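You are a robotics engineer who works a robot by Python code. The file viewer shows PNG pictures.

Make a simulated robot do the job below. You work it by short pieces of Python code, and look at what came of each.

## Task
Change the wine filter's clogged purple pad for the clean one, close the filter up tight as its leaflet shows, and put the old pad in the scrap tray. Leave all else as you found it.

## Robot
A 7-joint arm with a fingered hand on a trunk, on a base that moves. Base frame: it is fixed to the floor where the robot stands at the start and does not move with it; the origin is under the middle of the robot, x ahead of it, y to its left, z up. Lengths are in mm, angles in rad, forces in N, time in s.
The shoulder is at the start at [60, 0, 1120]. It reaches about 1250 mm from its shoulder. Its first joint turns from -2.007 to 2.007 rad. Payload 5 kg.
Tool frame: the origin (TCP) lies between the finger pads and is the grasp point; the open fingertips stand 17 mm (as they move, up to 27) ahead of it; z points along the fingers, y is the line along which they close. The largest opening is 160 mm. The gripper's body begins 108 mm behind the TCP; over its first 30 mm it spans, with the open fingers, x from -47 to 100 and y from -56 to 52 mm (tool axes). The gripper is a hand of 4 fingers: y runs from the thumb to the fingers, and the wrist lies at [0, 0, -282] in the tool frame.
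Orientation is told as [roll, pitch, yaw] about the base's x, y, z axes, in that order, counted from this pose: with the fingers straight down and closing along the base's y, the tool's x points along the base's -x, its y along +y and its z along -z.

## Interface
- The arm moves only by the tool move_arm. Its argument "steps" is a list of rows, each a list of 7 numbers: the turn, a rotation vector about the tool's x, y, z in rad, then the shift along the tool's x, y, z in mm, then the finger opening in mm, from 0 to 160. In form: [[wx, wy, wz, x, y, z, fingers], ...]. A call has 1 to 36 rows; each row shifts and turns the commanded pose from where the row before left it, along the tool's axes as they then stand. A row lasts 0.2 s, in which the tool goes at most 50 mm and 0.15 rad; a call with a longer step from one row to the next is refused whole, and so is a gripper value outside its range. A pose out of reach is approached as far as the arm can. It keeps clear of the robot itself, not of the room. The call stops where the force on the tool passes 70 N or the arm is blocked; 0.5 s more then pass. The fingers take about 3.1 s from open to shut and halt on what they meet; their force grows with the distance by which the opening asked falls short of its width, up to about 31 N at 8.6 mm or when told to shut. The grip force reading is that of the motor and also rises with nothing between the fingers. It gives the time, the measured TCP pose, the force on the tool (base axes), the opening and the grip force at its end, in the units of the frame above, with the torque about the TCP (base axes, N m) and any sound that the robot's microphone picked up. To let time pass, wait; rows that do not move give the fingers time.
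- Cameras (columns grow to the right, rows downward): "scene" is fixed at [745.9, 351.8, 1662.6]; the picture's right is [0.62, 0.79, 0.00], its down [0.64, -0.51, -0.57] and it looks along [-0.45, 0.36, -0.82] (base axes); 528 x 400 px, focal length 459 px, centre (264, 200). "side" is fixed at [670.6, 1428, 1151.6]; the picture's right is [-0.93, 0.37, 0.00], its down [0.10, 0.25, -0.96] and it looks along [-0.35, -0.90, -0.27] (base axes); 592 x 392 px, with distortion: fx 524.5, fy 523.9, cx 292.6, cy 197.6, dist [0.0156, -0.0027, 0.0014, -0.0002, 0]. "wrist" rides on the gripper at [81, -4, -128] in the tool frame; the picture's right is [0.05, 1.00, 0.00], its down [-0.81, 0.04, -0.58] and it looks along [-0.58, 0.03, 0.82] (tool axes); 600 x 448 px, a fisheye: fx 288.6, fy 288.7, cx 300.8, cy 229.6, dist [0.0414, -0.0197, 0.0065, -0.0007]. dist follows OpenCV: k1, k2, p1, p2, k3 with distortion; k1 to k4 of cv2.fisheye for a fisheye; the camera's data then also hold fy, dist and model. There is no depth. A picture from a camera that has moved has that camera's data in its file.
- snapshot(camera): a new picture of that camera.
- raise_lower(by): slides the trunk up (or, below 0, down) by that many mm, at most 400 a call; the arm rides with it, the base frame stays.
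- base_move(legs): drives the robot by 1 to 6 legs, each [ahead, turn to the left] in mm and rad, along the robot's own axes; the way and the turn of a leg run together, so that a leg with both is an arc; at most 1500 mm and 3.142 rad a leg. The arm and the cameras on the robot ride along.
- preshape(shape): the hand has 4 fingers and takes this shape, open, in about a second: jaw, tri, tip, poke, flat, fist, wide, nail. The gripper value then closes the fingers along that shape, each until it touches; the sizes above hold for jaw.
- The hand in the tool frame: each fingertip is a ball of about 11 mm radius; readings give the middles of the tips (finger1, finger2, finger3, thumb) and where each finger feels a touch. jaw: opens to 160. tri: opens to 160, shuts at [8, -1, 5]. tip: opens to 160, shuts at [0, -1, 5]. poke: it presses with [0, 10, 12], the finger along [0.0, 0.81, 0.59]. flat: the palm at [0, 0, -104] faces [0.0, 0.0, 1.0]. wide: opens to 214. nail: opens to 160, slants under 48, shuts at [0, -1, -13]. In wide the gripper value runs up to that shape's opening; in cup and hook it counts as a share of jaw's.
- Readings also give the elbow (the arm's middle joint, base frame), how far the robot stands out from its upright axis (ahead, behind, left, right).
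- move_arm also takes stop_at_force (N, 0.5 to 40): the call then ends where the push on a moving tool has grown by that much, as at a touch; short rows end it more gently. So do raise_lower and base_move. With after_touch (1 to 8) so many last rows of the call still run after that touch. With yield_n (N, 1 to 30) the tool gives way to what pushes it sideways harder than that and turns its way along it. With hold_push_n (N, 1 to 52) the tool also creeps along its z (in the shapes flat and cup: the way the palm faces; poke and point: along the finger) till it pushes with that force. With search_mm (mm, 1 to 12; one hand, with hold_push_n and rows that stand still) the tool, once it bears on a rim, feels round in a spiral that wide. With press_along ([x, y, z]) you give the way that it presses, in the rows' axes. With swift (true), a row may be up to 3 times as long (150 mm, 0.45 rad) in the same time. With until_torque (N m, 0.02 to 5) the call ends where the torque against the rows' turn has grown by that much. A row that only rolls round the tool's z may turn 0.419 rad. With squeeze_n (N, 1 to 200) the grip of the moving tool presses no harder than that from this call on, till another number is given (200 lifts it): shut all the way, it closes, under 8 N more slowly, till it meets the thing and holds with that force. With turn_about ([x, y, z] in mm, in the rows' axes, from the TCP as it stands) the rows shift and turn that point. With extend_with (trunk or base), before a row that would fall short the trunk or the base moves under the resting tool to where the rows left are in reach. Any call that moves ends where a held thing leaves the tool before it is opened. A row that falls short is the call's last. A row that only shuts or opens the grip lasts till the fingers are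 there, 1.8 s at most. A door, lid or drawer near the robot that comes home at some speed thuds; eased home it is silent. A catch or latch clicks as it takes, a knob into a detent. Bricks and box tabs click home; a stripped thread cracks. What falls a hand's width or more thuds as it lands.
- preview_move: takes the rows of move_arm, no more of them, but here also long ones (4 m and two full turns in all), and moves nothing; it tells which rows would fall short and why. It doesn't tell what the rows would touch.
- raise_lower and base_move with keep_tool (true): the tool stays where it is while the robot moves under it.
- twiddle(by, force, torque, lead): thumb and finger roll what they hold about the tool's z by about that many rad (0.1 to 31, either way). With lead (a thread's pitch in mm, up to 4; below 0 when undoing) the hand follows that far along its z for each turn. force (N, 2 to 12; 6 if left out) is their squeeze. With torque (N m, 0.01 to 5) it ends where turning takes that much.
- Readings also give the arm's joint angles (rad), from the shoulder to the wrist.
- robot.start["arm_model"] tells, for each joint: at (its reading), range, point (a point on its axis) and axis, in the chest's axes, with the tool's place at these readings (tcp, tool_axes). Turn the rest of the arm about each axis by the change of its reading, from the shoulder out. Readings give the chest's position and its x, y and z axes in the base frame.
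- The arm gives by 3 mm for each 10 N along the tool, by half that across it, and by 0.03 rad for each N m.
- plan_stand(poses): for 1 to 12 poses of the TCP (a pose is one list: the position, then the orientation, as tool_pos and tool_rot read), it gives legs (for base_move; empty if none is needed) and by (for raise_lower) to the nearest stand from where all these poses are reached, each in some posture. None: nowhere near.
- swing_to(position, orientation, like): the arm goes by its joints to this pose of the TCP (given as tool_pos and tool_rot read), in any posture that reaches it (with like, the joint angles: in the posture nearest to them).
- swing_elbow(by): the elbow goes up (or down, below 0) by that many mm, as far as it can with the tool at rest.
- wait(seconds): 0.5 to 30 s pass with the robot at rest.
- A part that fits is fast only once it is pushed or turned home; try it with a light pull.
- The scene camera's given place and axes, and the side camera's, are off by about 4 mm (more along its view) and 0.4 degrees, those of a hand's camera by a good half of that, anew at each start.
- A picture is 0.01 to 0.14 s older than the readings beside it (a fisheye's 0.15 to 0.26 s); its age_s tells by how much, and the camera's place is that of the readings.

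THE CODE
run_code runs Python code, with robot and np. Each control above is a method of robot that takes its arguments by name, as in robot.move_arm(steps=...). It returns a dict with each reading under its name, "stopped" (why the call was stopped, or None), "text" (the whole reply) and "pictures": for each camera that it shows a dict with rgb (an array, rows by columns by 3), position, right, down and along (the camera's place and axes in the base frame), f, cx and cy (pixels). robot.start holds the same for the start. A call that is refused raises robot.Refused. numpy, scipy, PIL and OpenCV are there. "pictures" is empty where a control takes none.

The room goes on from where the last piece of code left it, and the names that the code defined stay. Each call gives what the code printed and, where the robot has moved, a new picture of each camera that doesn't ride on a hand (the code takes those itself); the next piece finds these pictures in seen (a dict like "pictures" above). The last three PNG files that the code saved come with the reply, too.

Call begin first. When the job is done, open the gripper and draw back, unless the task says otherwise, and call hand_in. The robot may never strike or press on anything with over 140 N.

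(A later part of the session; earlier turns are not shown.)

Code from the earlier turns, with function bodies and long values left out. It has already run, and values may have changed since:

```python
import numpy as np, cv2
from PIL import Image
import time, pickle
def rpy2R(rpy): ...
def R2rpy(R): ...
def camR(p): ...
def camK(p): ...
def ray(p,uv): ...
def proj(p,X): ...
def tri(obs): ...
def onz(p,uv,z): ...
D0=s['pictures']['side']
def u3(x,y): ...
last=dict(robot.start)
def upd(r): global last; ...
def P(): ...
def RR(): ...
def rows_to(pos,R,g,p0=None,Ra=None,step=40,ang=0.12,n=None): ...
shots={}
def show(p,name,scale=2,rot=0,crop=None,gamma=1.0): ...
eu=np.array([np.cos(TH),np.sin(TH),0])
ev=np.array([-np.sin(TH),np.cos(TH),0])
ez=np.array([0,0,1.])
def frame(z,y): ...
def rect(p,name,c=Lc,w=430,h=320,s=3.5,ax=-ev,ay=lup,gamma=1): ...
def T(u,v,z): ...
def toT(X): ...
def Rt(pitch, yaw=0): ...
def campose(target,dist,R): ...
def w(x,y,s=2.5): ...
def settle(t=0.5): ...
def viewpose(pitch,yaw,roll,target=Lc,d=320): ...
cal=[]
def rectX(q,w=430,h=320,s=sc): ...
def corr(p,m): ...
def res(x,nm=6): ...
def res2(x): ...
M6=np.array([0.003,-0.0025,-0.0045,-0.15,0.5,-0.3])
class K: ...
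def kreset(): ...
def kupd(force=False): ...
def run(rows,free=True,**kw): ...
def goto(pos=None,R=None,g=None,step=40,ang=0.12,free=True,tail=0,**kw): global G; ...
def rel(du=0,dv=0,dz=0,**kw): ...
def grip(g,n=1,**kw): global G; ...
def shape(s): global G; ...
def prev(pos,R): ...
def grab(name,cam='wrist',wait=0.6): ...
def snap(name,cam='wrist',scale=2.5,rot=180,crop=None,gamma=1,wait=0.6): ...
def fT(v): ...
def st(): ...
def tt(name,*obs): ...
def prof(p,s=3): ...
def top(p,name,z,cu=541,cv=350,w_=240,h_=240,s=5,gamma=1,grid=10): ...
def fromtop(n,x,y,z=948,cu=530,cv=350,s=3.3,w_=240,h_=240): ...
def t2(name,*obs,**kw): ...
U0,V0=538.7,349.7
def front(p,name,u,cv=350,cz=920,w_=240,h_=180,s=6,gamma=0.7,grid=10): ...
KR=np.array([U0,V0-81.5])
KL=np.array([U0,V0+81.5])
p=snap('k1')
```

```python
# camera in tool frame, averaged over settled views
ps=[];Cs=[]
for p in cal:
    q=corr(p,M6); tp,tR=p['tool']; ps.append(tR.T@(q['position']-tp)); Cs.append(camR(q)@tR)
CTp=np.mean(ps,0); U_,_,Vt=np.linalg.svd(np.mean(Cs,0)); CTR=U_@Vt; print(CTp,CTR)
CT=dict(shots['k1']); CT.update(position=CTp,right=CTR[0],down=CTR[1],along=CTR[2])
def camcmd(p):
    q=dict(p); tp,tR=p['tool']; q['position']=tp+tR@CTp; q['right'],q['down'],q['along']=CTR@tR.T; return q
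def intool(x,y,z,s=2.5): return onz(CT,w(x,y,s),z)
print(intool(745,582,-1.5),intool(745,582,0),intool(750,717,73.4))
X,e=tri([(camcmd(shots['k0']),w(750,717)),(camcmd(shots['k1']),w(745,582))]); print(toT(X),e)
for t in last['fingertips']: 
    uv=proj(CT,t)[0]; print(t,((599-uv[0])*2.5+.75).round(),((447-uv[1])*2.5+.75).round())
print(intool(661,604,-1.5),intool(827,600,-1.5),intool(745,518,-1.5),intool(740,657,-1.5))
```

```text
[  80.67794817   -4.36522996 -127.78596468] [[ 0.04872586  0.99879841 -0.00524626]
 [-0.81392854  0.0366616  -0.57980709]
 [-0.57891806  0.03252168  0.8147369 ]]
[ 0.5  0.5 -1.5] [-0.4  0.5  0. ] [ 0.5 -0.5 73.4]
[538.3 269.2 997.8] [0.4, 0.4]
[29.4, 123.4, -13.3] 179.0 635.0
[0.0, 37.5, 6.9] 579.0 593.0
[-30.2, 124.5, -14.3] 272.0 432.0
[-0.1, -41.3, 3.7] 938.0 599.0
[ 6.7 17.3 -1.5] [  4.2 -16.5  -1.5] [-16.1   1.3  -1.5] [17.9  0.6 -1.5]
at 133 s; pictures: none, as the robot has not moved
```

```python
goto(K.p+K.R@np.array([0.7,1.2,-1]))
grip(38); grip(0,squeeze_n=200); settle(0.5); st(); print(last['fingertips'])
for i in range(8):
    r=run([[0,0,-0.05,0,0,0,0],[0,0,0,0,0,0,0],[0,0,0,0,0,0,0]],free=False); st()
    if abs(r['wrist_torque'][2])>1.5: break
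snap('k2',crop=(200,130,400,290),scale=5)
```

```text
t 136.5 cmd [539.7 269.  995.9] read [538.9 268.8 995.1] rpy [0.002, -0.001, -0.939] F [-0.9  -0.39 -0.3 ] Tq [-0.01 -0.05  0.04] w 31.1 gf 31.0 {'touch': [None, [0.0, 16.7, 6.0], None, [-0.1, -18.5, 2.6]]}
[[30.2, 100.3, 3.4], [-0.3, 24.1, 6.3], [-30.1, 103.0, 1.3], [-0.2, -28.2, 2.9]]
t 137.4 cmd [539.7 269.  995.9] read [538.8 268.9 995.2] rpy [0.005, 0.0, -0.89] F [-0.05 -2.61  0.11] Tq [ 0.   -0.06 -0.12] w 31.1 gf 31.1 {'touch': [None, [0.4, 17.3, 5.6], None, [0.2, -18.2, 3.3]]}
t 138.1 cmd [539.7 269.  995.9] read [538.8 268.9 995.1] rpy [0.0, -0.004, -0.84] F [-0.16 -2.13  0.14] Tq [ 0.05 -0.13 -0.12] w 31.1 gf 30.5 {'touch': [None, [0.3, 17.4, 5.8], None, [-0.6, -18.4, 2.8]]}
t 138.8 cmd [539.7 269.  995.9] read [538.8 268.9 995.2] rpy [-0.001, -0.004, -0.792] F [-0.89 -0.22  0.02] Tq [ 0.01 -0.09 -0.14] w 31.1 gf 31.2 {'touch': [None, [0.3, 16.9, 6.4], None, [0.2, -17.9, 3.4]]}
t 140.1 cmd [539.7 269.  995.9] read [539.  269.  995.6] rpy [0.003, -0.002, -0.746] F [-1.16 -0.63 -0.1 ] Tq [ 0.05 -0.08 -0.15] w 31.0 gf 30.9 {'touch': [[36.1, 90.1, 8.8], [-0.1, 16.8, 5.7], None, [0.2, -17.9, 3.7]]}
t 140.8 cmd [539.7 269.  995.9] read [539.  269.  995.6] rpy [0.007, -0.002, -0.701] F [-1.4  -1.88 -1.37] Tq [ 0.15 -0.12 -0.34] w 30.5 gf 31.2 {'touch': [[34.3, 93.3, 10.3], [-0.3, 17.0, 5.5], None, [-0.2, -19.4, 4.0]]}
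t 141.5 cmd [539.7 269.  995.9] read [539.1 269.  995.7] rpy [0.008, 0.0, -0.651] F [-1.22 -1.08 -0.7 ] Tq [ 0.23 -0.19 -0.35] w 30.6 gf 31.2 {'touch': [[32.2, 96.2, 10.4], [-0.5, 17.3, 6.2], None, [-0.2, -18.6, 3.6]]}
t 142.2 cmd [539.7 269.  995.9] read [539.  269.  995.8] rpy [0.011, 0.002, -0.6] F [-1.83 -1.56 -0.32] Tq [ 0.36 -0.31 -0.34] w 30.6 gf 31.1 {'touch': [[31.0, 97.7, 10.2], [0.8, 17.0, 5.3], None, [0.6, -18.8, 4.3]]}
t 142.9 cmd [539.7 269.  995.9] read [538.9 269.  995.9] rpy [0.015, 0.0, -0.547] F [-1.03 -3.36 -1.17] Tq [ 0.38 -0.23 -0.25] w 30.1 gf 31.0 {'touch': [[29.9, 99.6, 10.8], [0.2, 17.0, 6.5], None, [0.1, -18.1, 4.1]]}
at 144 s; pictures: scene, side, k2.png
```

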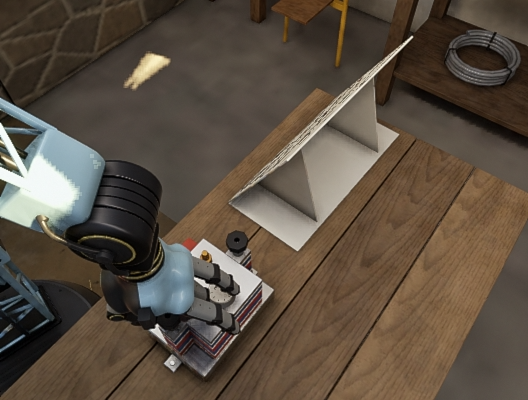

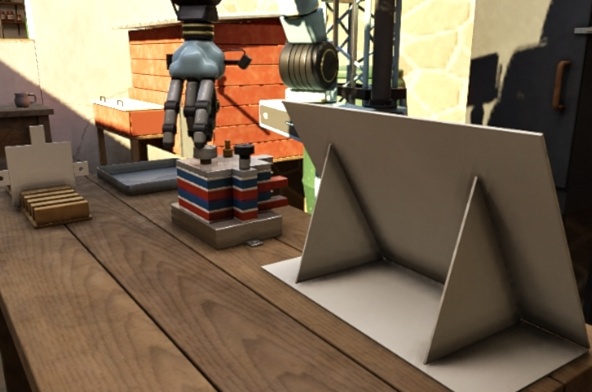

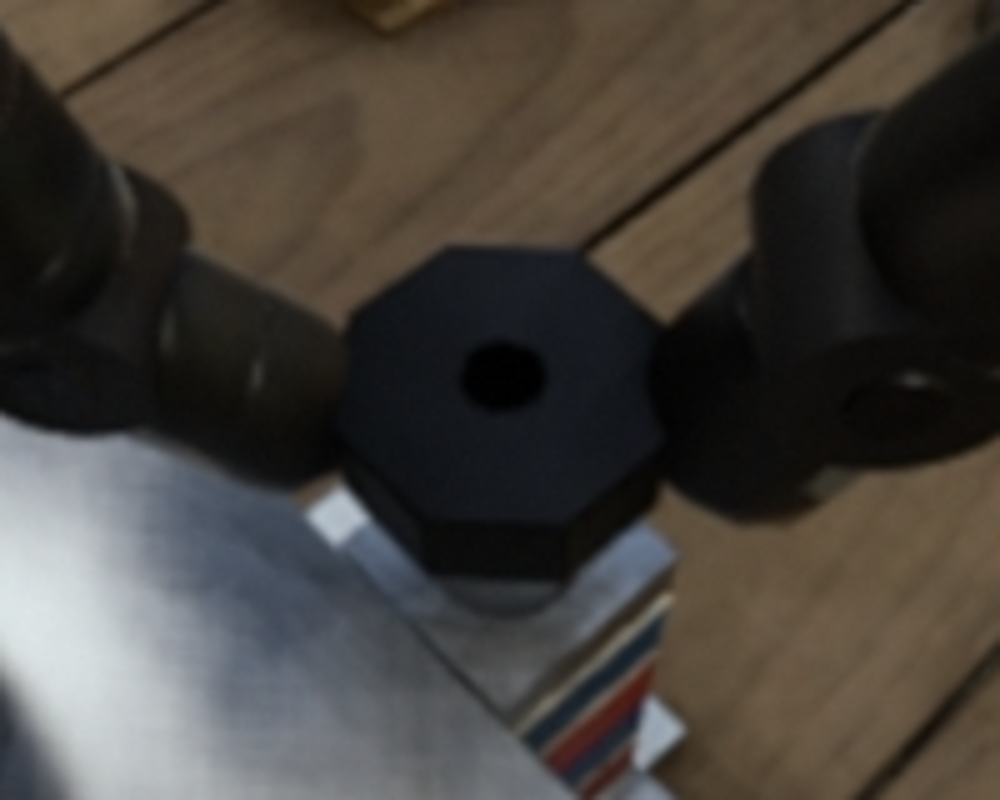

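```python
grip(56); rel(dz=35); goto(T(539.3,268.8,1031),Rt(0,-135)); print(last['joint angles'])
rel(dz=-35); p=snap('k3',crop=(200,130,400,290),scale=4); st()
grip(40)
r=upd(robot.twiddle(by=-6.28,lead=-1.25,force=8)); print(r['text']); kreset()
p=snap('k4',crop=(200,130,400,290),scale=4); st()
```

```text
[-0.838, 0.295, -0.072, 1.998, 0.03, 0.855, 1.292]
t 150.9 cmd [539.4 268.9 996. ] read [540.1 268.3 995.8] rpy [-0.005, -0.005, -2.109] F [-0.07 -0.04  0.03] Tq [ 0.   -0.03  0.  ] w 57.4 gf 0.1 {}
time_s: 188.8
tool_pos: [457.8, 390.8, 998.8]
tool_rot: [0.017, 0.004, -2.105]
contact_force: [-0.1, -0.1, 0.4]
mean force: [-0.39, -0.3, 0.0]
wrist_torque: [-0.02, -0.01, 0.04]
gripper_width: 41.4
grasp_force: 0.0
shape: tip
fingertips: [[30.3, 125.1, -15.0], [0.3, 32.0, 7.6], [-30.4, 122.4, -12.7], [0.4, -35.3, 4.4]]
joint angles: [-0.791, 0.328, -0.009, 2.039, -0.019, 0.768, 1.332]
elbow: [204.3, 143.7, 1578.7]
trunk travel left (down, up): [-475.0, 515.0]
robot x, y, heading: [1.0, 0.9, 0.003]
stands out: [598.0, 310.0, 491.0, 350.0]
chest position: [0.7, 1.5, 1119.9]
chest axes: [[1.0, 0.0, -0.0001], [0.0, 1.0, -0.0002], [0.0001, 0.0002, 1.0]]
fingers rolled: -6.283
strokes: 5
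t 189.4 cmd [538.5 268.9 998.8] read [538.5 268.8 998.8] rpy [0.017, 0.004, -2.105] F [-0.62 -0.11 -0.04] Tq [ 0.01  0.02 -0.05] w 41.4 gf 0.0 {}
at 189 s; pictures: scene, side, k3.png, k4.png
```

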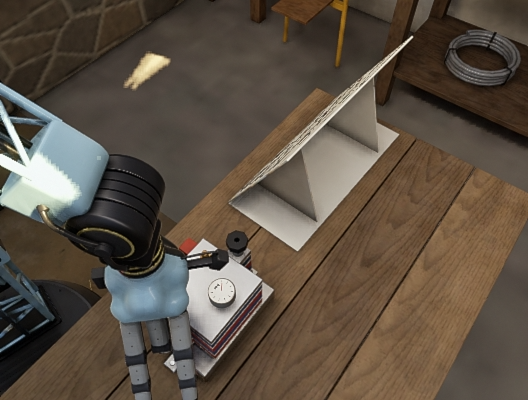

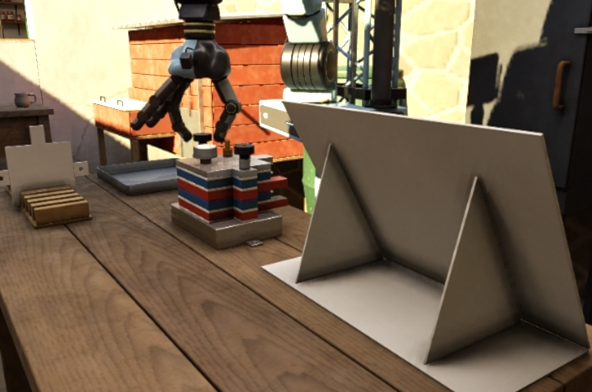

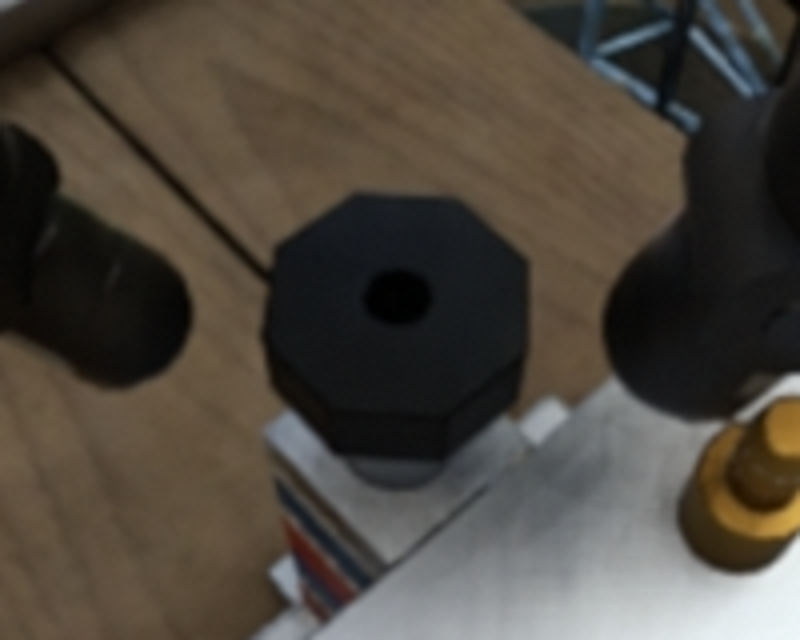

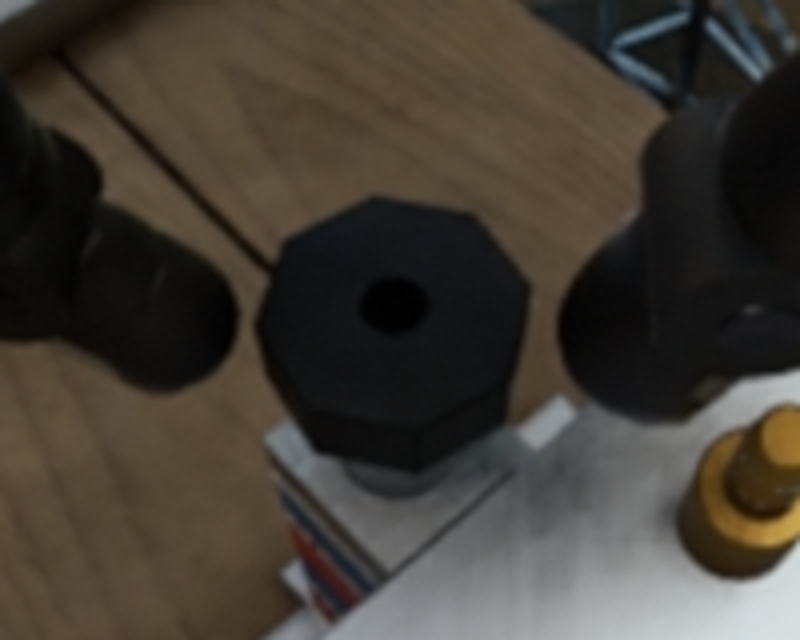

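```python
G=41
t0=time.time()
r=upd(robot.twiddle(by=-12.57,lead=-1.25,force=8)); print({k:v for k,v in r.items() if k in('stopped','fingers rolled','strokes') or k not in robot.start and k!='text'},time.time()-t0); kreset()
p=snap('k5',crop=(200,130,400,290),scale=4); st()
a=shots['k5']; 
im=Image.fromarray(np.hstack([D0['rgb'][120:180,180:270],robot.snapshot(camera='side')['pictures']['side']['rgb'][120:180,180:270]])); im.resize((im.width*8,im.height*8),Image.BICUBIC).save('cmp.png')
```

```text
{'stopped': None, 'mean force': [-0.17, -0.39, 0.2], 'fingers rolled': -12.566, 'strokes': 9} 321.80162835121155
t 259.4 cmd [ 537.3  269.9 1001.2] read [ 537.3  269.9 1001.2] rpy [0.003, -0.011, 1.052] F [-0.1  -0.17  0.13] Tq [-0.   -0.01  0.01] w 40.3 gf 0.0 {}
at 259 s; pictures: scene, side, k5.png, cmp.png
```

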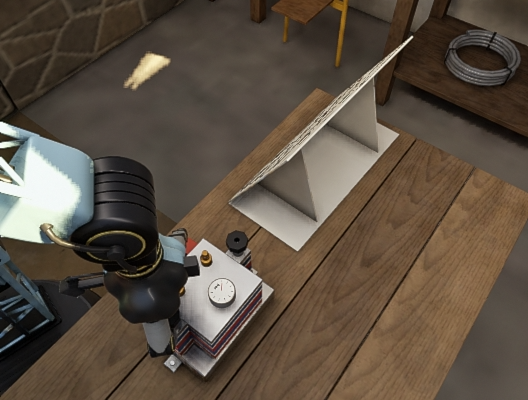

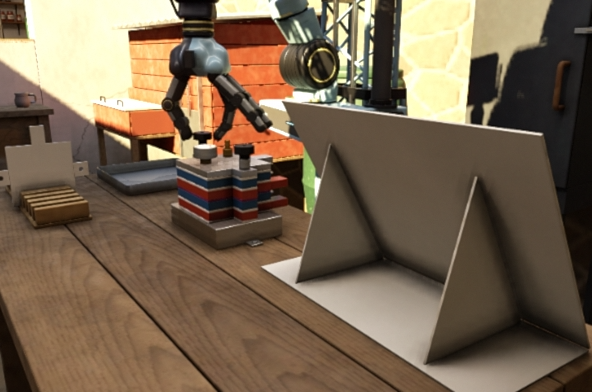

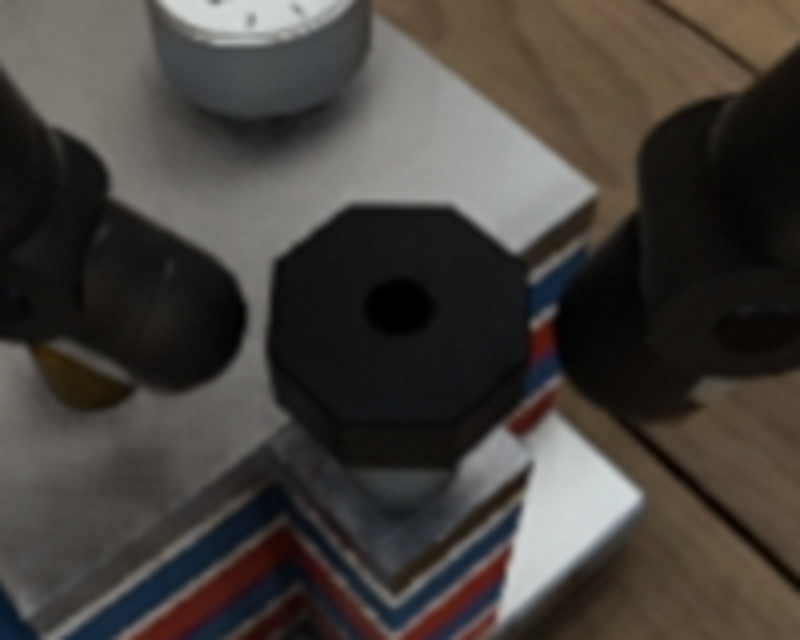

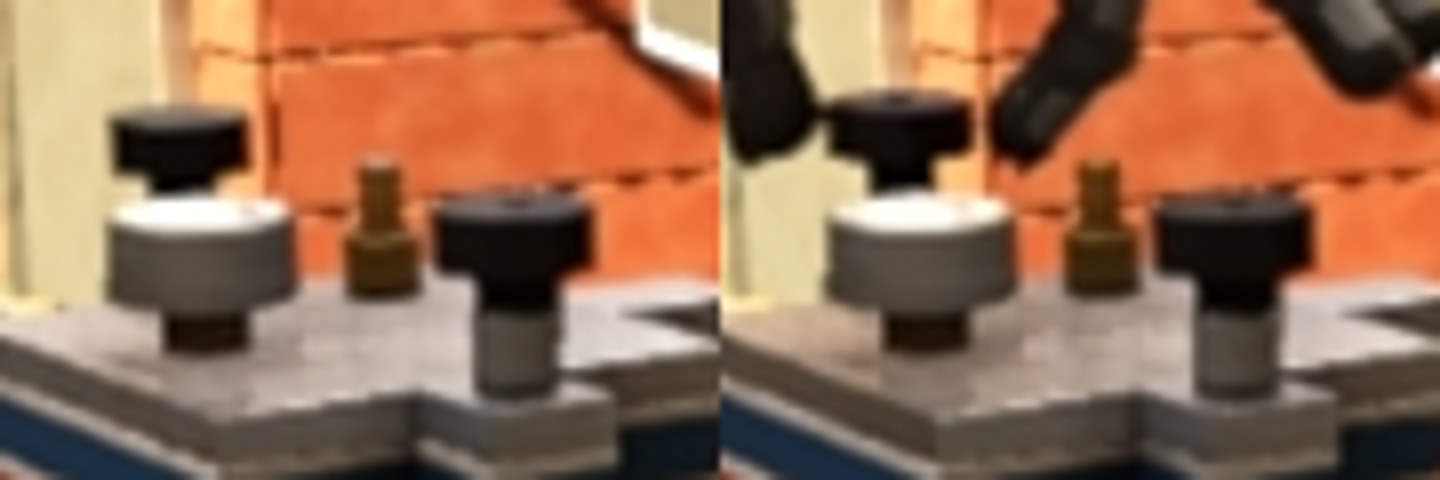

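```python
def yawof(R=None):
    R=K.R if R is None else R
    y=R[:,1]; return np.degrees(np.arctan2(-(y@eu),y@ev))
def roll(deg,dz=0,g=None,per=0.4,tail=0,**kw):
    # turn about the vertical tool axis; deg>0 is anticlockwise from above
    global G
    if g is not None: G=g
    a=np.radians(deg); n=max(1,int(np.ceil(abs(a)/per)))
    rows=[[0,0,float(-a/n),0,0,float(-dz/n),float(G)]]*n+[[0,0,0,0,0,0,float(G)]]*tail
    for i in range(0,len(rows),36):
        r=run(rows[i:i+36],free=False,**kw)
        if r['stopped']: break
    return r
def Fm(): return np.array(last.get('mean force',last['contact_force']))
grip(46)
goto(T(539.0,268.9,1000),Rt(0,46.3)); 
roll(-270); kupd(True); print(last['joint angles'],yawof())
goto(T(539.0,268.9,1000),Rt(0,-223.7))
snap('k6',crop=(200,130,400,290),scale=4); st()
grip(0,squeeze_n=12); settle(0.5); st(); print(last['fingertips'])
```

```text
[-1.005, 0.342, -0.271, 2.03, 0.126, 0.787, 2.752] 136.25876858160044
t 265.2 cmd [ 539.   268.9 1000. ] read [539.  267.1 999.3] rpy [0.002, 0.001, 2.624] F [-0.35 -0.17  0.24] Tq [-0.01  0.01  0.05] w 44.3 gf 0.0 {}
t 266.8 cmd [ 539.   268.9 1000. ] read [ 538.5  267.8 1000.1] rpy [0.002, 0.001, 2.624] F [0.32 0.83 0.08] Tq [-0.01  0.02  0.  ] w 30.3 gf 12.4 {'touch': [None, [-0.1, 17.0, 6.5], None, [-0.5, -18.1, 3.5]]}
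[[30.0, 106.9, -3.0], [0.1, 25.1, 6.6], [-30.1, 108.4, -1.7], [-0.5, -28.7, 4.5]]
at 267 s; pictures: scene, side, k6.png
```

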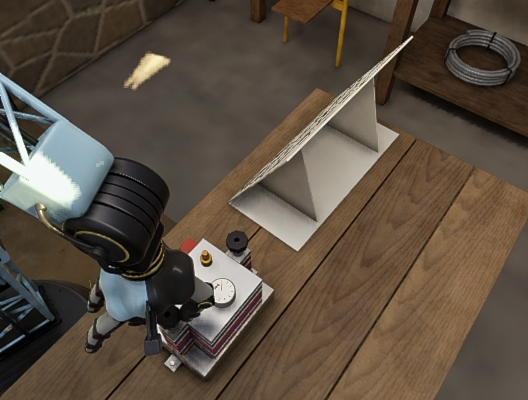

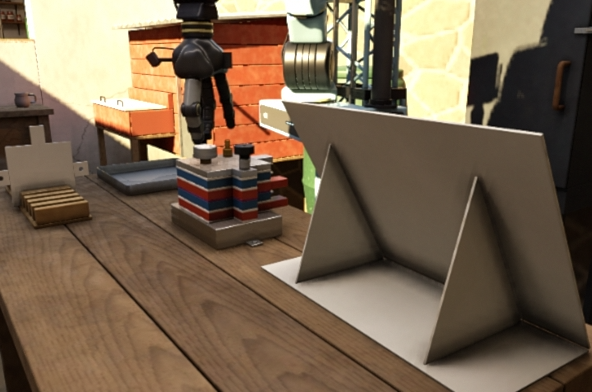

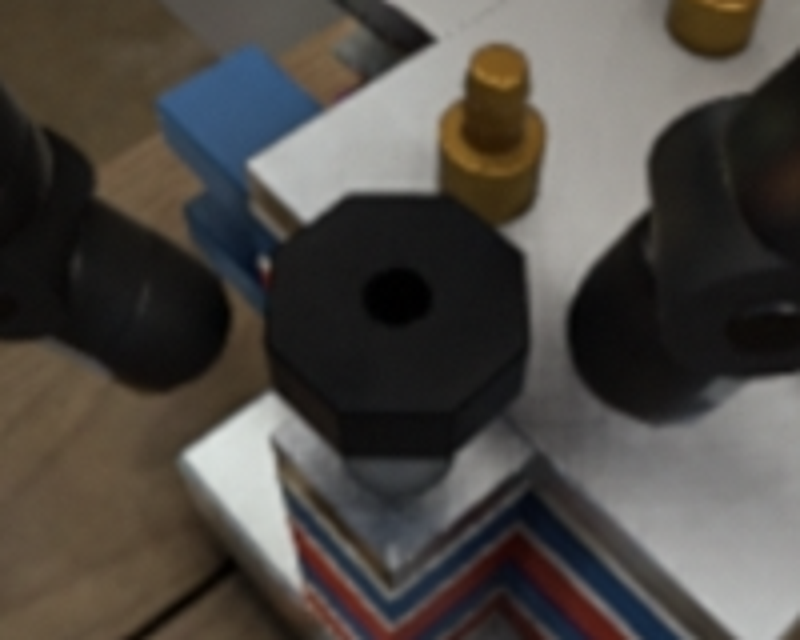

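```python
grip(44); grip(27,squeeze_n=200); settle(0.5); st(); print(last['fingertips'])
def pulltest(d=3):
    run([[0,0,0,0,0,-d/2,float(G)]]*2+[[0,0,0,0,0,0,float(G)]]*3,free=False); f=Fm()[2]
    if f<-1.5: run([[0,0,0,0,0,d,float(G)]],free=False)
    return f
if last['fingertips'][0][2]<-6:
    roll(135,dz=0.47,tail=2); st()
    roll(135,dz=0.47,tail=2); st()
    print(pulltest()); st()
```

```text
t 270.1 cmd [ 539.   268.9 1000. ] read [ 538.7  269.3 1000.1] rpy [0.003, 0.001, 2.624] F [ 0.01 -0.19 -0.06] Tq [-0.04  0.03  0.  ] w 30.5 gf 13.9 {'touch': [None, [0.4, 17.0, 6.2], None, [0.3, -17.8, 4.0]]}
[[30.0, 107.9, -2.1], [0.5, 24.6, 5.1], [-30.2, 103.9, 0.1], [0.7, -27.4, 3.8]]
at 270 s; pictures: scene, side
```

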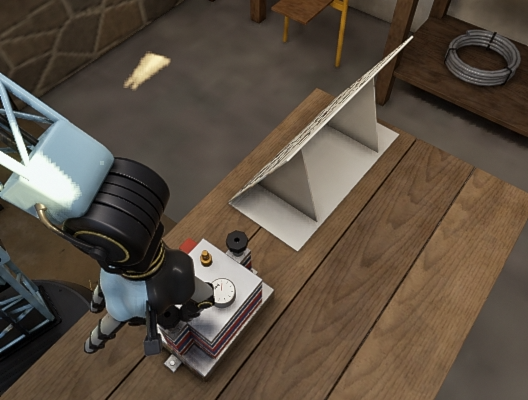

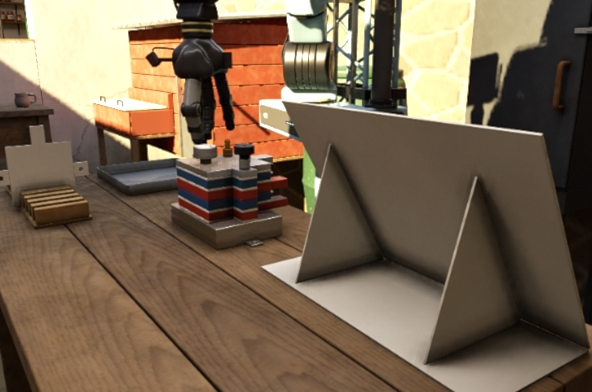

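```python
def unscrew(n,deg=135,first_closed=False):
    for i in range(n):
        if not(i==0 and first_closed): grip(27)
        r=roll(deg,dz=1.25*deg/360,tail=1)
        if r['stopped']: return 'stop'
        tq=r['wrist_torque'][2]; F1=fT(r['contact_force'])
        f=pulltest(); print(i,'z',K.p[2].round(1),'tq',tq,'F',F1,'pull',f,'w',last['gripper_width'],[t is not None for t in last.get('touch',[])])
        if f>-1.5: return 'off'
        grip(44); roll(-deg)
    return 'on'
t0=time.time(); print(unscrew(4,first_closed=True),time.time()-t0)
snap('k7',crop=(200,130,400,290),scale=4); st()
```

```text
0 z 1000.5 tq -0.02 F [-0.9   2.18  0.5 ] pull -6.05 w 30.5 [False, True, False, True]
1 z 1000.9 tq -0.02 F [-2.55  0.53  0.3 ] pull -6.13 w 30.0 [False, True, False, True]
2 z 1004.4 tq 0.01 F [-1.19  0.19 -0.8 ] pull -0.9 w 31.9 [False, True, False, True]
off 38.207093477249146
t 290.3 cmd [ 539.   268.9 1004.4] read [ 540.4  268.6 1003.8] rpy [0.005, -0.001, -1.305] F [-0.67 -0.44 -0.76] Tq [-0.   -0.01  0.  ] w 31.9 gf 17.0 {'touch': [None, [0.2, 16.6, 5.8], None, [0.0, -17.7, 2.7]]}
at 290 s; pictures: scene, side, k7.png
```

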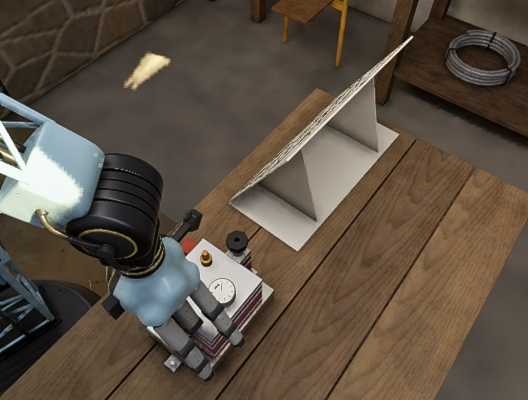

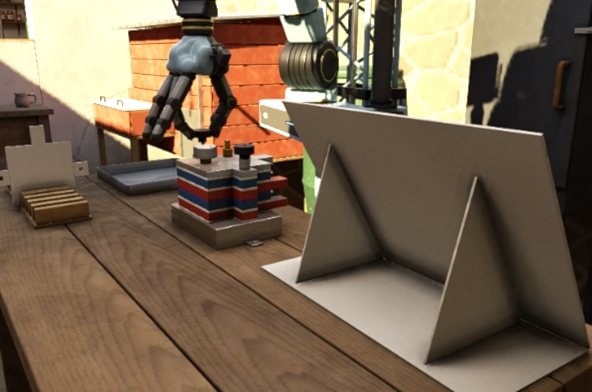

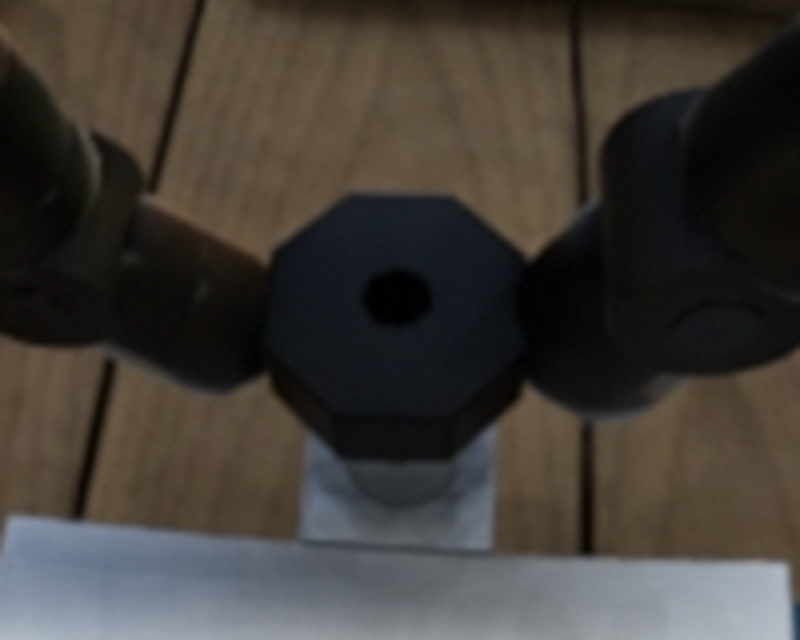

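```python
rel(dz=12,step=4,stop_at_force=5); st(); rel(dz=40); 
snap('k8',crop=(150,110,450,335),scale=4); st()
goto(T(540,155,1056),Rt(0,-180)); goto(T(500,155,870)); st()
def touchdown(d,f=2.5,step=2):
    r=rel(dz=-d,step=step,stop_at_force=f); settle(0.5); st(); return r
touchdown(40)
snap('k9')
```

```text
t 291.4 cmd [ 539.5  268.5 1016.5] read [ 540.3  267.9 1016.6] rpy [0.005, 0.0, -1.305] F [-0.48 -0.29 -0.6 ] Tq [ 0.    0.   -0.01] w 31.9 gf 16.7 {'touch': [None, [-0.1, 17.0, 6.5], None, [0.1, -18.1, 2.7]]}
t 292.8 cmd [ 539.5  267.9 1056.8] read [ 539.6  266.3 1057.2] rpy [0.005, -0.001, -1.305] F [-0.1  -0.27 -0.3 ] Tq [-0.03 -0.02 -0.01] w 31.9 gf 16.6 {'touch': [None, [0.1, 16.3, 6.7], None, [0.4, -18.0, 2.2]]}
t 297.6 cmd [501.  154.9 870. ] read [502.8 154.7 869.9] rpy [0.0, -0.002, -2.894] F [ 0.63 -0.36 -0.2 ] Tq [ 0.   -0.02  0.  ] w 31.9 gf 16.7 {'touch': [None, [-0.1, 17.2, 5.5], None, [0.4, -18.0, 3.3]]}
STOP stopped in row 16: the force on the tool changed by as much as was asked; the commanded pose now lies on the row's line, as far along as the tool got
t 301.8 cmd [501.  154.5 842.3] read [501.  154.5 842.3] rpy [0.0, -0.002, -2.894] F [0.18 0.04 1.58] Tq [-0.02  0.01  0.04] w 31.8 gf 17.6 {'touch': [None, [0.7, 16.9, 5.8], None, [-0.6, -18.2, 2.8]]}
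at 302 s; pictures: scene, side, k8.png, k9.png
```

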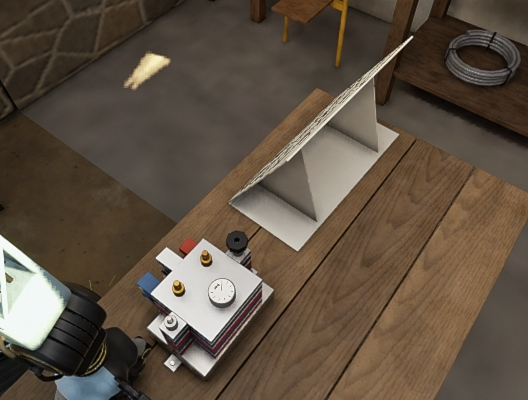

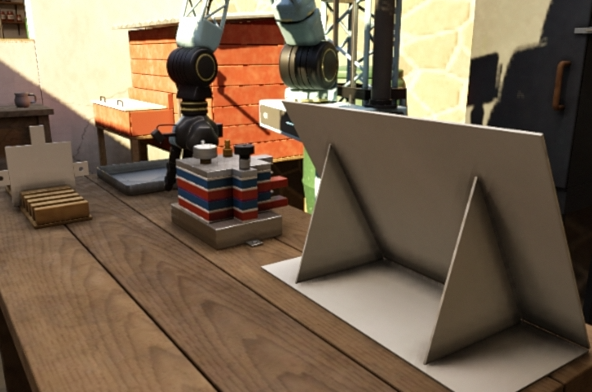

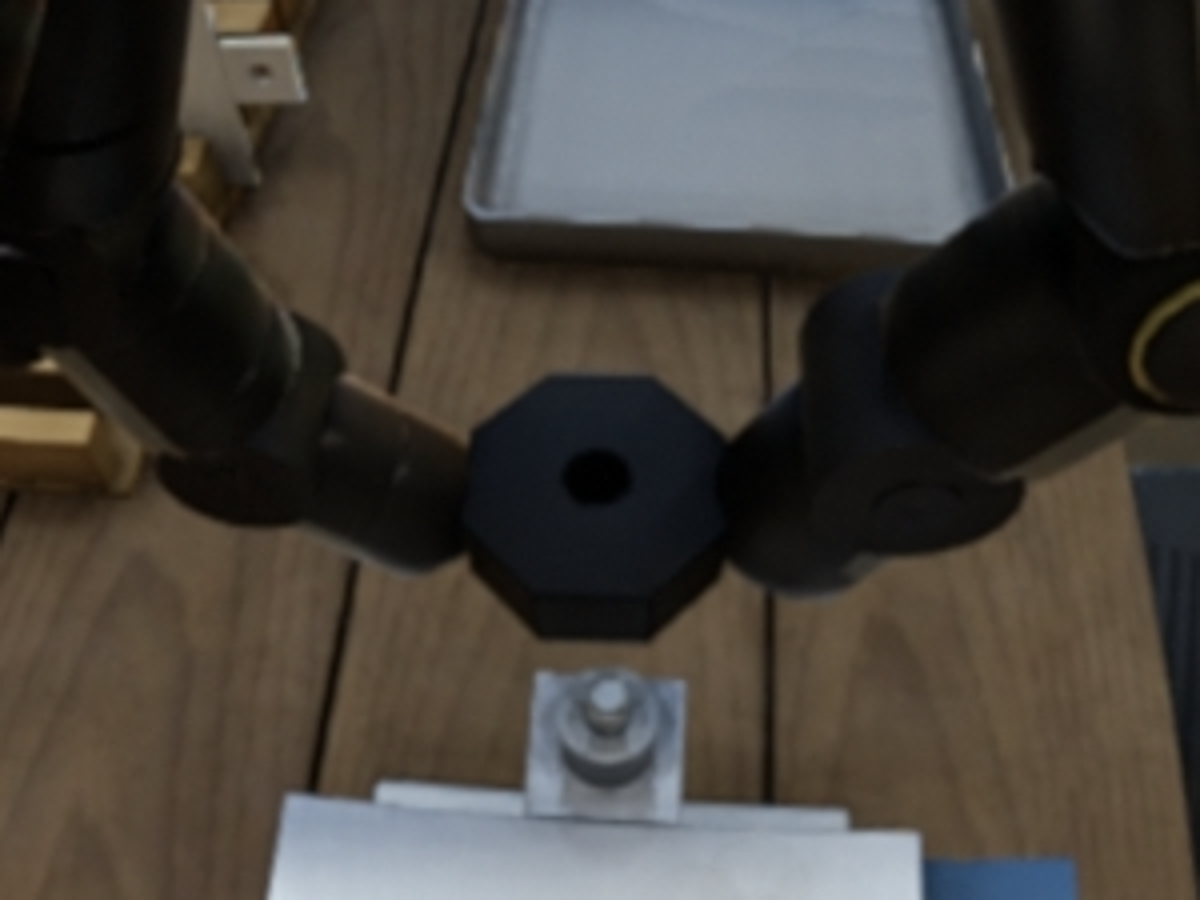

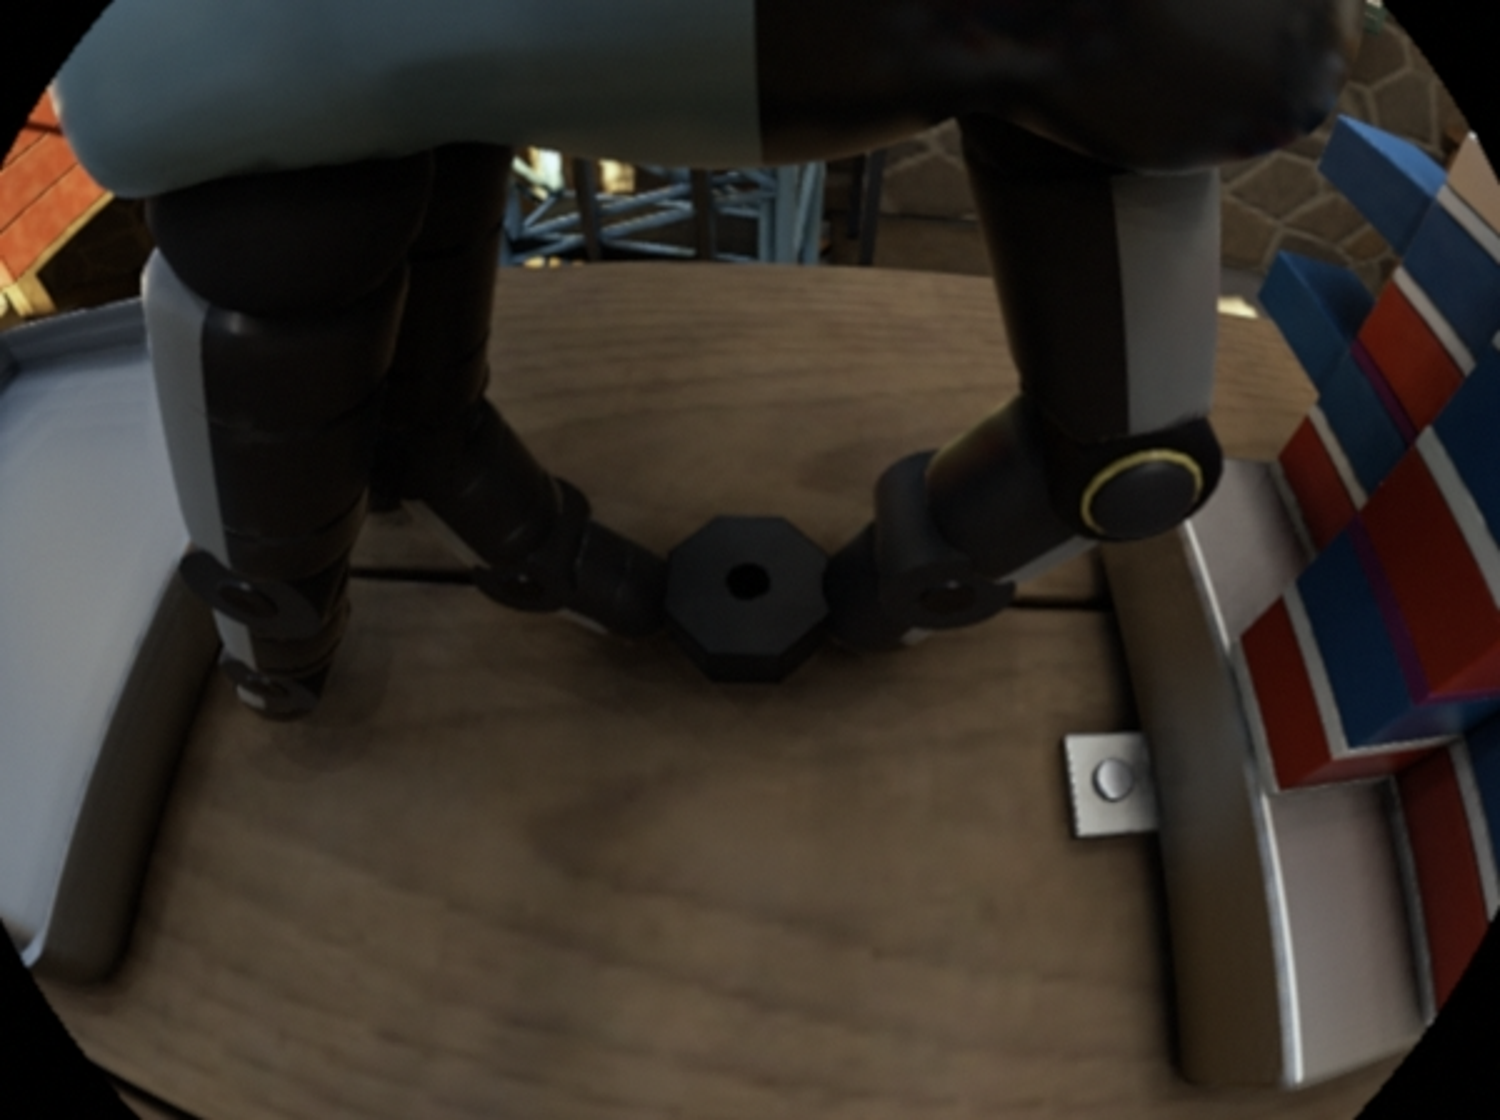

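```python
rel(dz=6); rel(du=-30); touchdown(12,f=2)
park={'knobR':(K.p.copy(),K.R.copy())}
grip(36); grip(48); rel(dz=30,step=15); snap('k10',crop=(150,110,450,335),scale=3)
rel(dz=190); 
goto(T(*KL,1062),Rt(0,-135)); p=snap('k11',crop=(150,60,450,335),scale=3); st(); print(last['joint angles'])
top(p,'k11t',997.5,cu=U0,cv=V0+81.5,w_=60,h_=60,s=12,grid=5,gamma=0.6);
```

```text
STOP stopped in row 5: the force on the tool changed by as much as was asked; the commanded pose now lies on the row's line, as far along as the tool got
t 305.6 cmd [470.8 156.4 842.3] read [470.8 156.4 842.3] rpy [0.0, -0.002, -2.894] F [-0.35  0.6   1.31] Tq [-0.   -0.02 -0.03] w 31.6 gf 16.4 {'touch': [None, [0.0, 16.2, 5.4], None, [-0.4, -18.0, 3.2]]}
t 313.1 cmd [ 538.7  431.5 1062.4] read [ 538.9  431.6 1062.7] rpy [0.001, -0.001, -2.116] F [ 0.08  0.09 -0.06] Tq [0.04 0.   0.04] w 47.9 gf 0.0 {}
[-0.887, 0.426, 0.138, 1.724, -0.073, 0.997, 1.597]
at 313 s; pictures: scene, side, k10.png, k11.png, k11t.png
```

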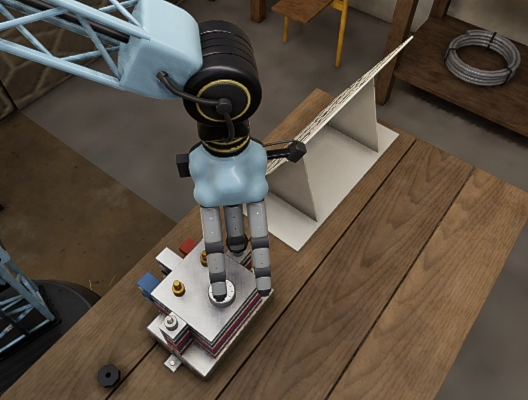

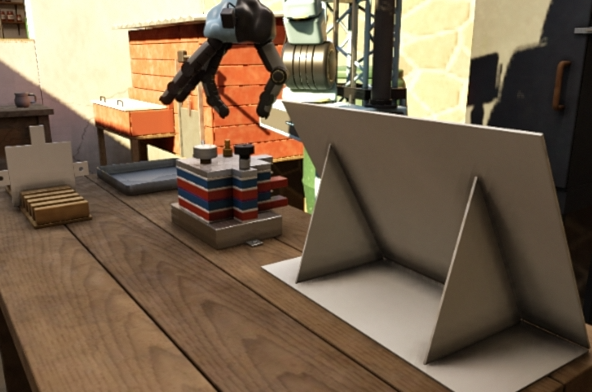

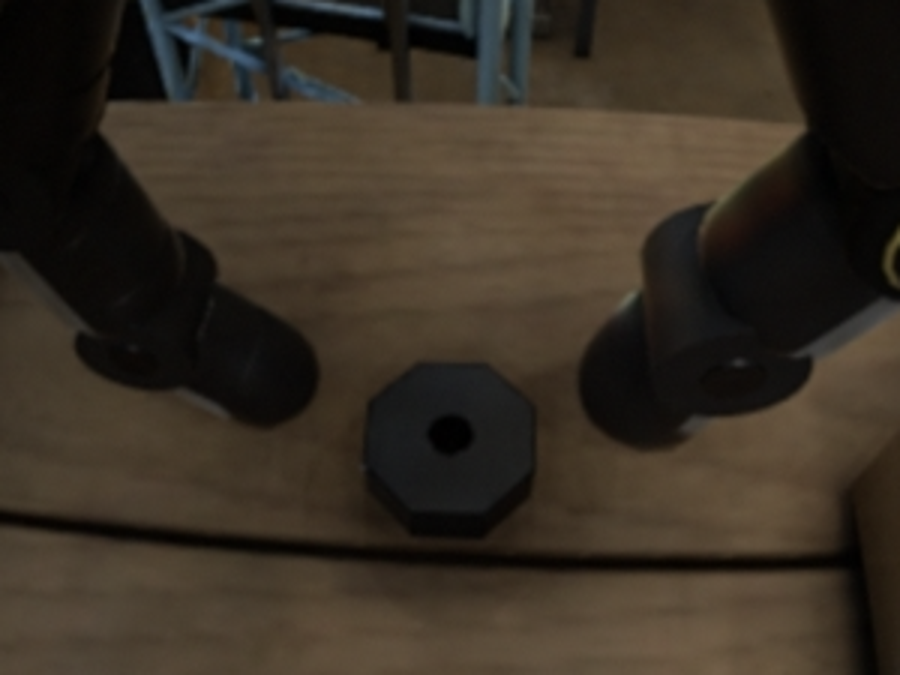

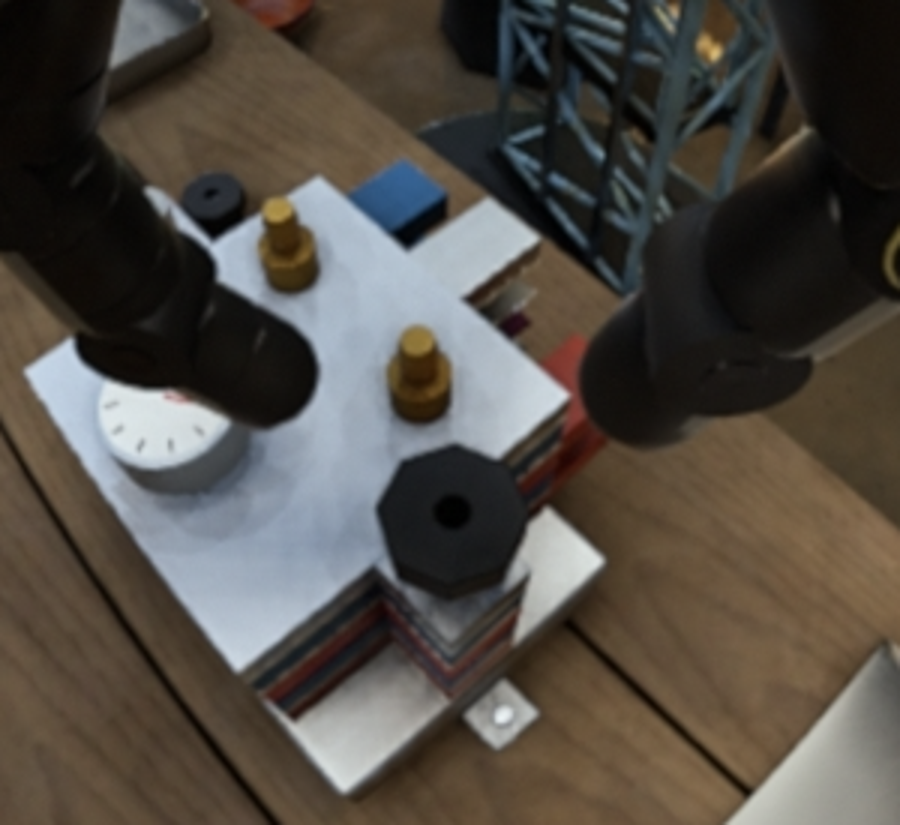

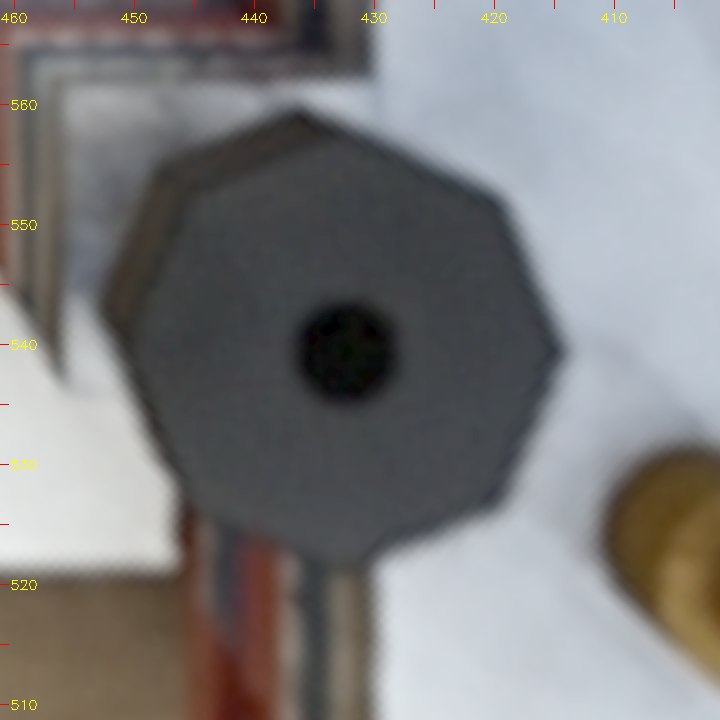

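```python
KRm=np.array([539.0,268.7]); KLm=np.array([539.2,432.0])
goto(T(*KLm,1030),Rt(0,-112.5)); rel(dz=-34,stop_at_force=4); snap('k12',crop=(200,130,400,290),scale=4); st()
grip(27); settle(0.5); st()
tq=[]
for i in range(6):
    r=roll(2.5,tail=2); tq.append(r['wrist_torque'][2])
for i in range(5):
    r=roll(15,dz=0.06,tail=2); tq.append(r['wrist_torque'][2])
print(tq); st(); snap('k13',crop=(200,130,400,290),scale=4)
```

```text
t 316.8 cmd [538.8 432.2 995.4] read [538.4 433.1 995.5] rpy [-0.002, -0.002, -1.717] F [ 0.03 -0.44 -0.28] Tq [ 0.    0.02 -0.01] w 47.9 gf 0.1 {}
t 319.9 cmd [538.8 432.2 995.4] read [538.4 433.1 995.3] rpy [-0.002, -0.002, -1.717] F [-2.26  1.13 -0.08] Tq [0.   0.   0.02] w 30.9 gf 15.5 {'touch': [None, [0.1, 17.3, 5.9], None, [-0.7, -18.6, 3.9]]}
[-0.05, -0.04, -0.11, -0.04, -0.07, -0.05, -0.08, -0.09, -0.08, -0.03, -0.08]
t 329.0 cmd [538.8 432.2 995.7] read [539.1 431.7 995.3] rpy [0.006, 0.002, -0.15] F [-2.64  2.17 -1.76] Tq [ 0.04  0.01 -0.08] w 30.9 gf 14.6 {'touch': [None, [-0.7, 18.4, 6.2], None, [-0.7, -16.6, 4.3]]}
at 330 s; pictures: scene, side, k12.png, k13.png
```

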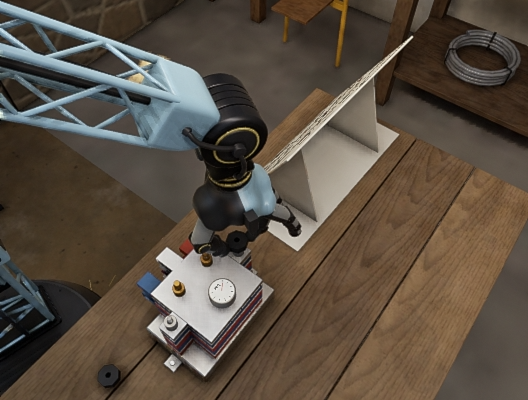

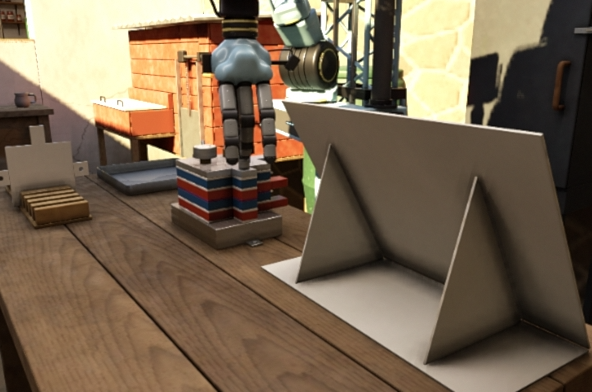

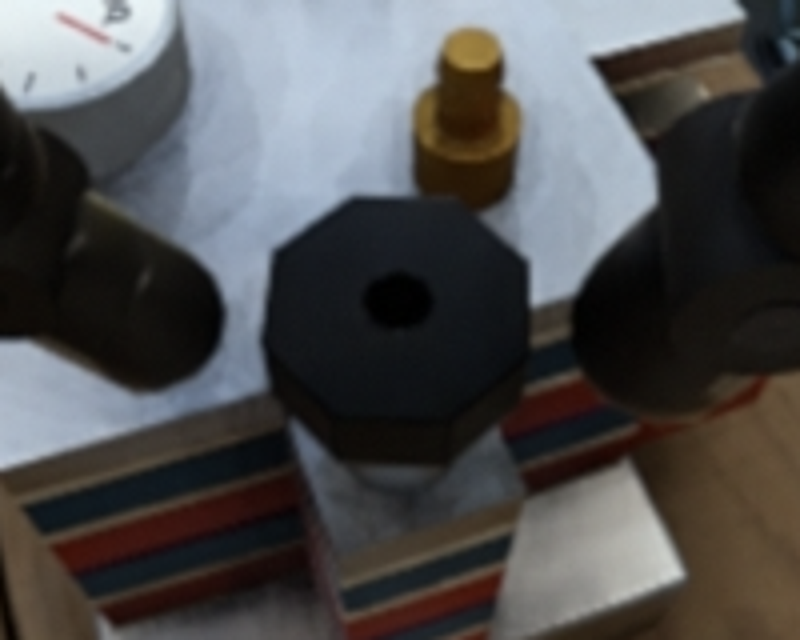

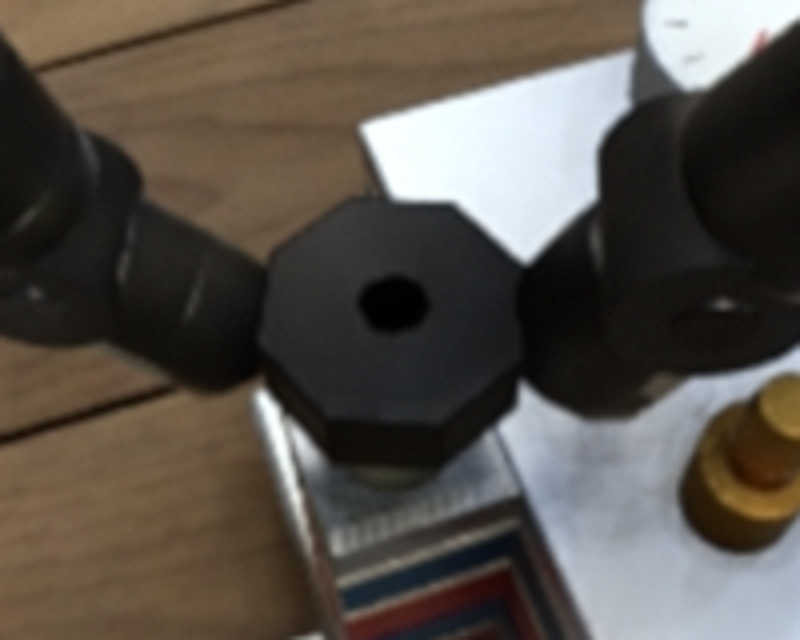

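```python
grip(44); roll(-93); rel(du=-0.4,dv=0.4)
t0=time.time()
for i in range(8):
    grip(27); r=roll(90,dz=1.25/4,tail=1); print(i,fT(r['contact_force']),r['wrist_torque'][2],r['gripper_width'])
    grip(44); roll(-90)
print(time.time()-t0); snap('k14',crop=(200,130,400,290),scale=4); st()
```

```text
0 [0.75 2.6  1.  ] -0.03 31.2
1 [-2.55  0.94  0.9 ] -0.03 30.7
2 [1.67 0.92 1.  ] 0.0 30.7
3 [-2.38  1.21  0.  ] -0.05 30.5
4 [-5.    2.68 -0.8 ] -0.06 30.4
5 [ 0.39  0.73 -0.7 ] -0.02 31.1
6 [-0.46  2.69  0.6 ] 0.0 32.1
7 [-1.97  1.21  0.8 ] -0.02 30.9
125.88755989074707
t 383.9 cmd [538.6 432.6 997.9] read [539.3 433.  998.3] rpy [-0.005, 0.0, -1.771] F [ 0.06  0.16 -0.23] Tq [-0.   -0.01  0.01] w 44.2 gf 0.2 {}
at 384 s; pictures: scene, side, k14.png
```

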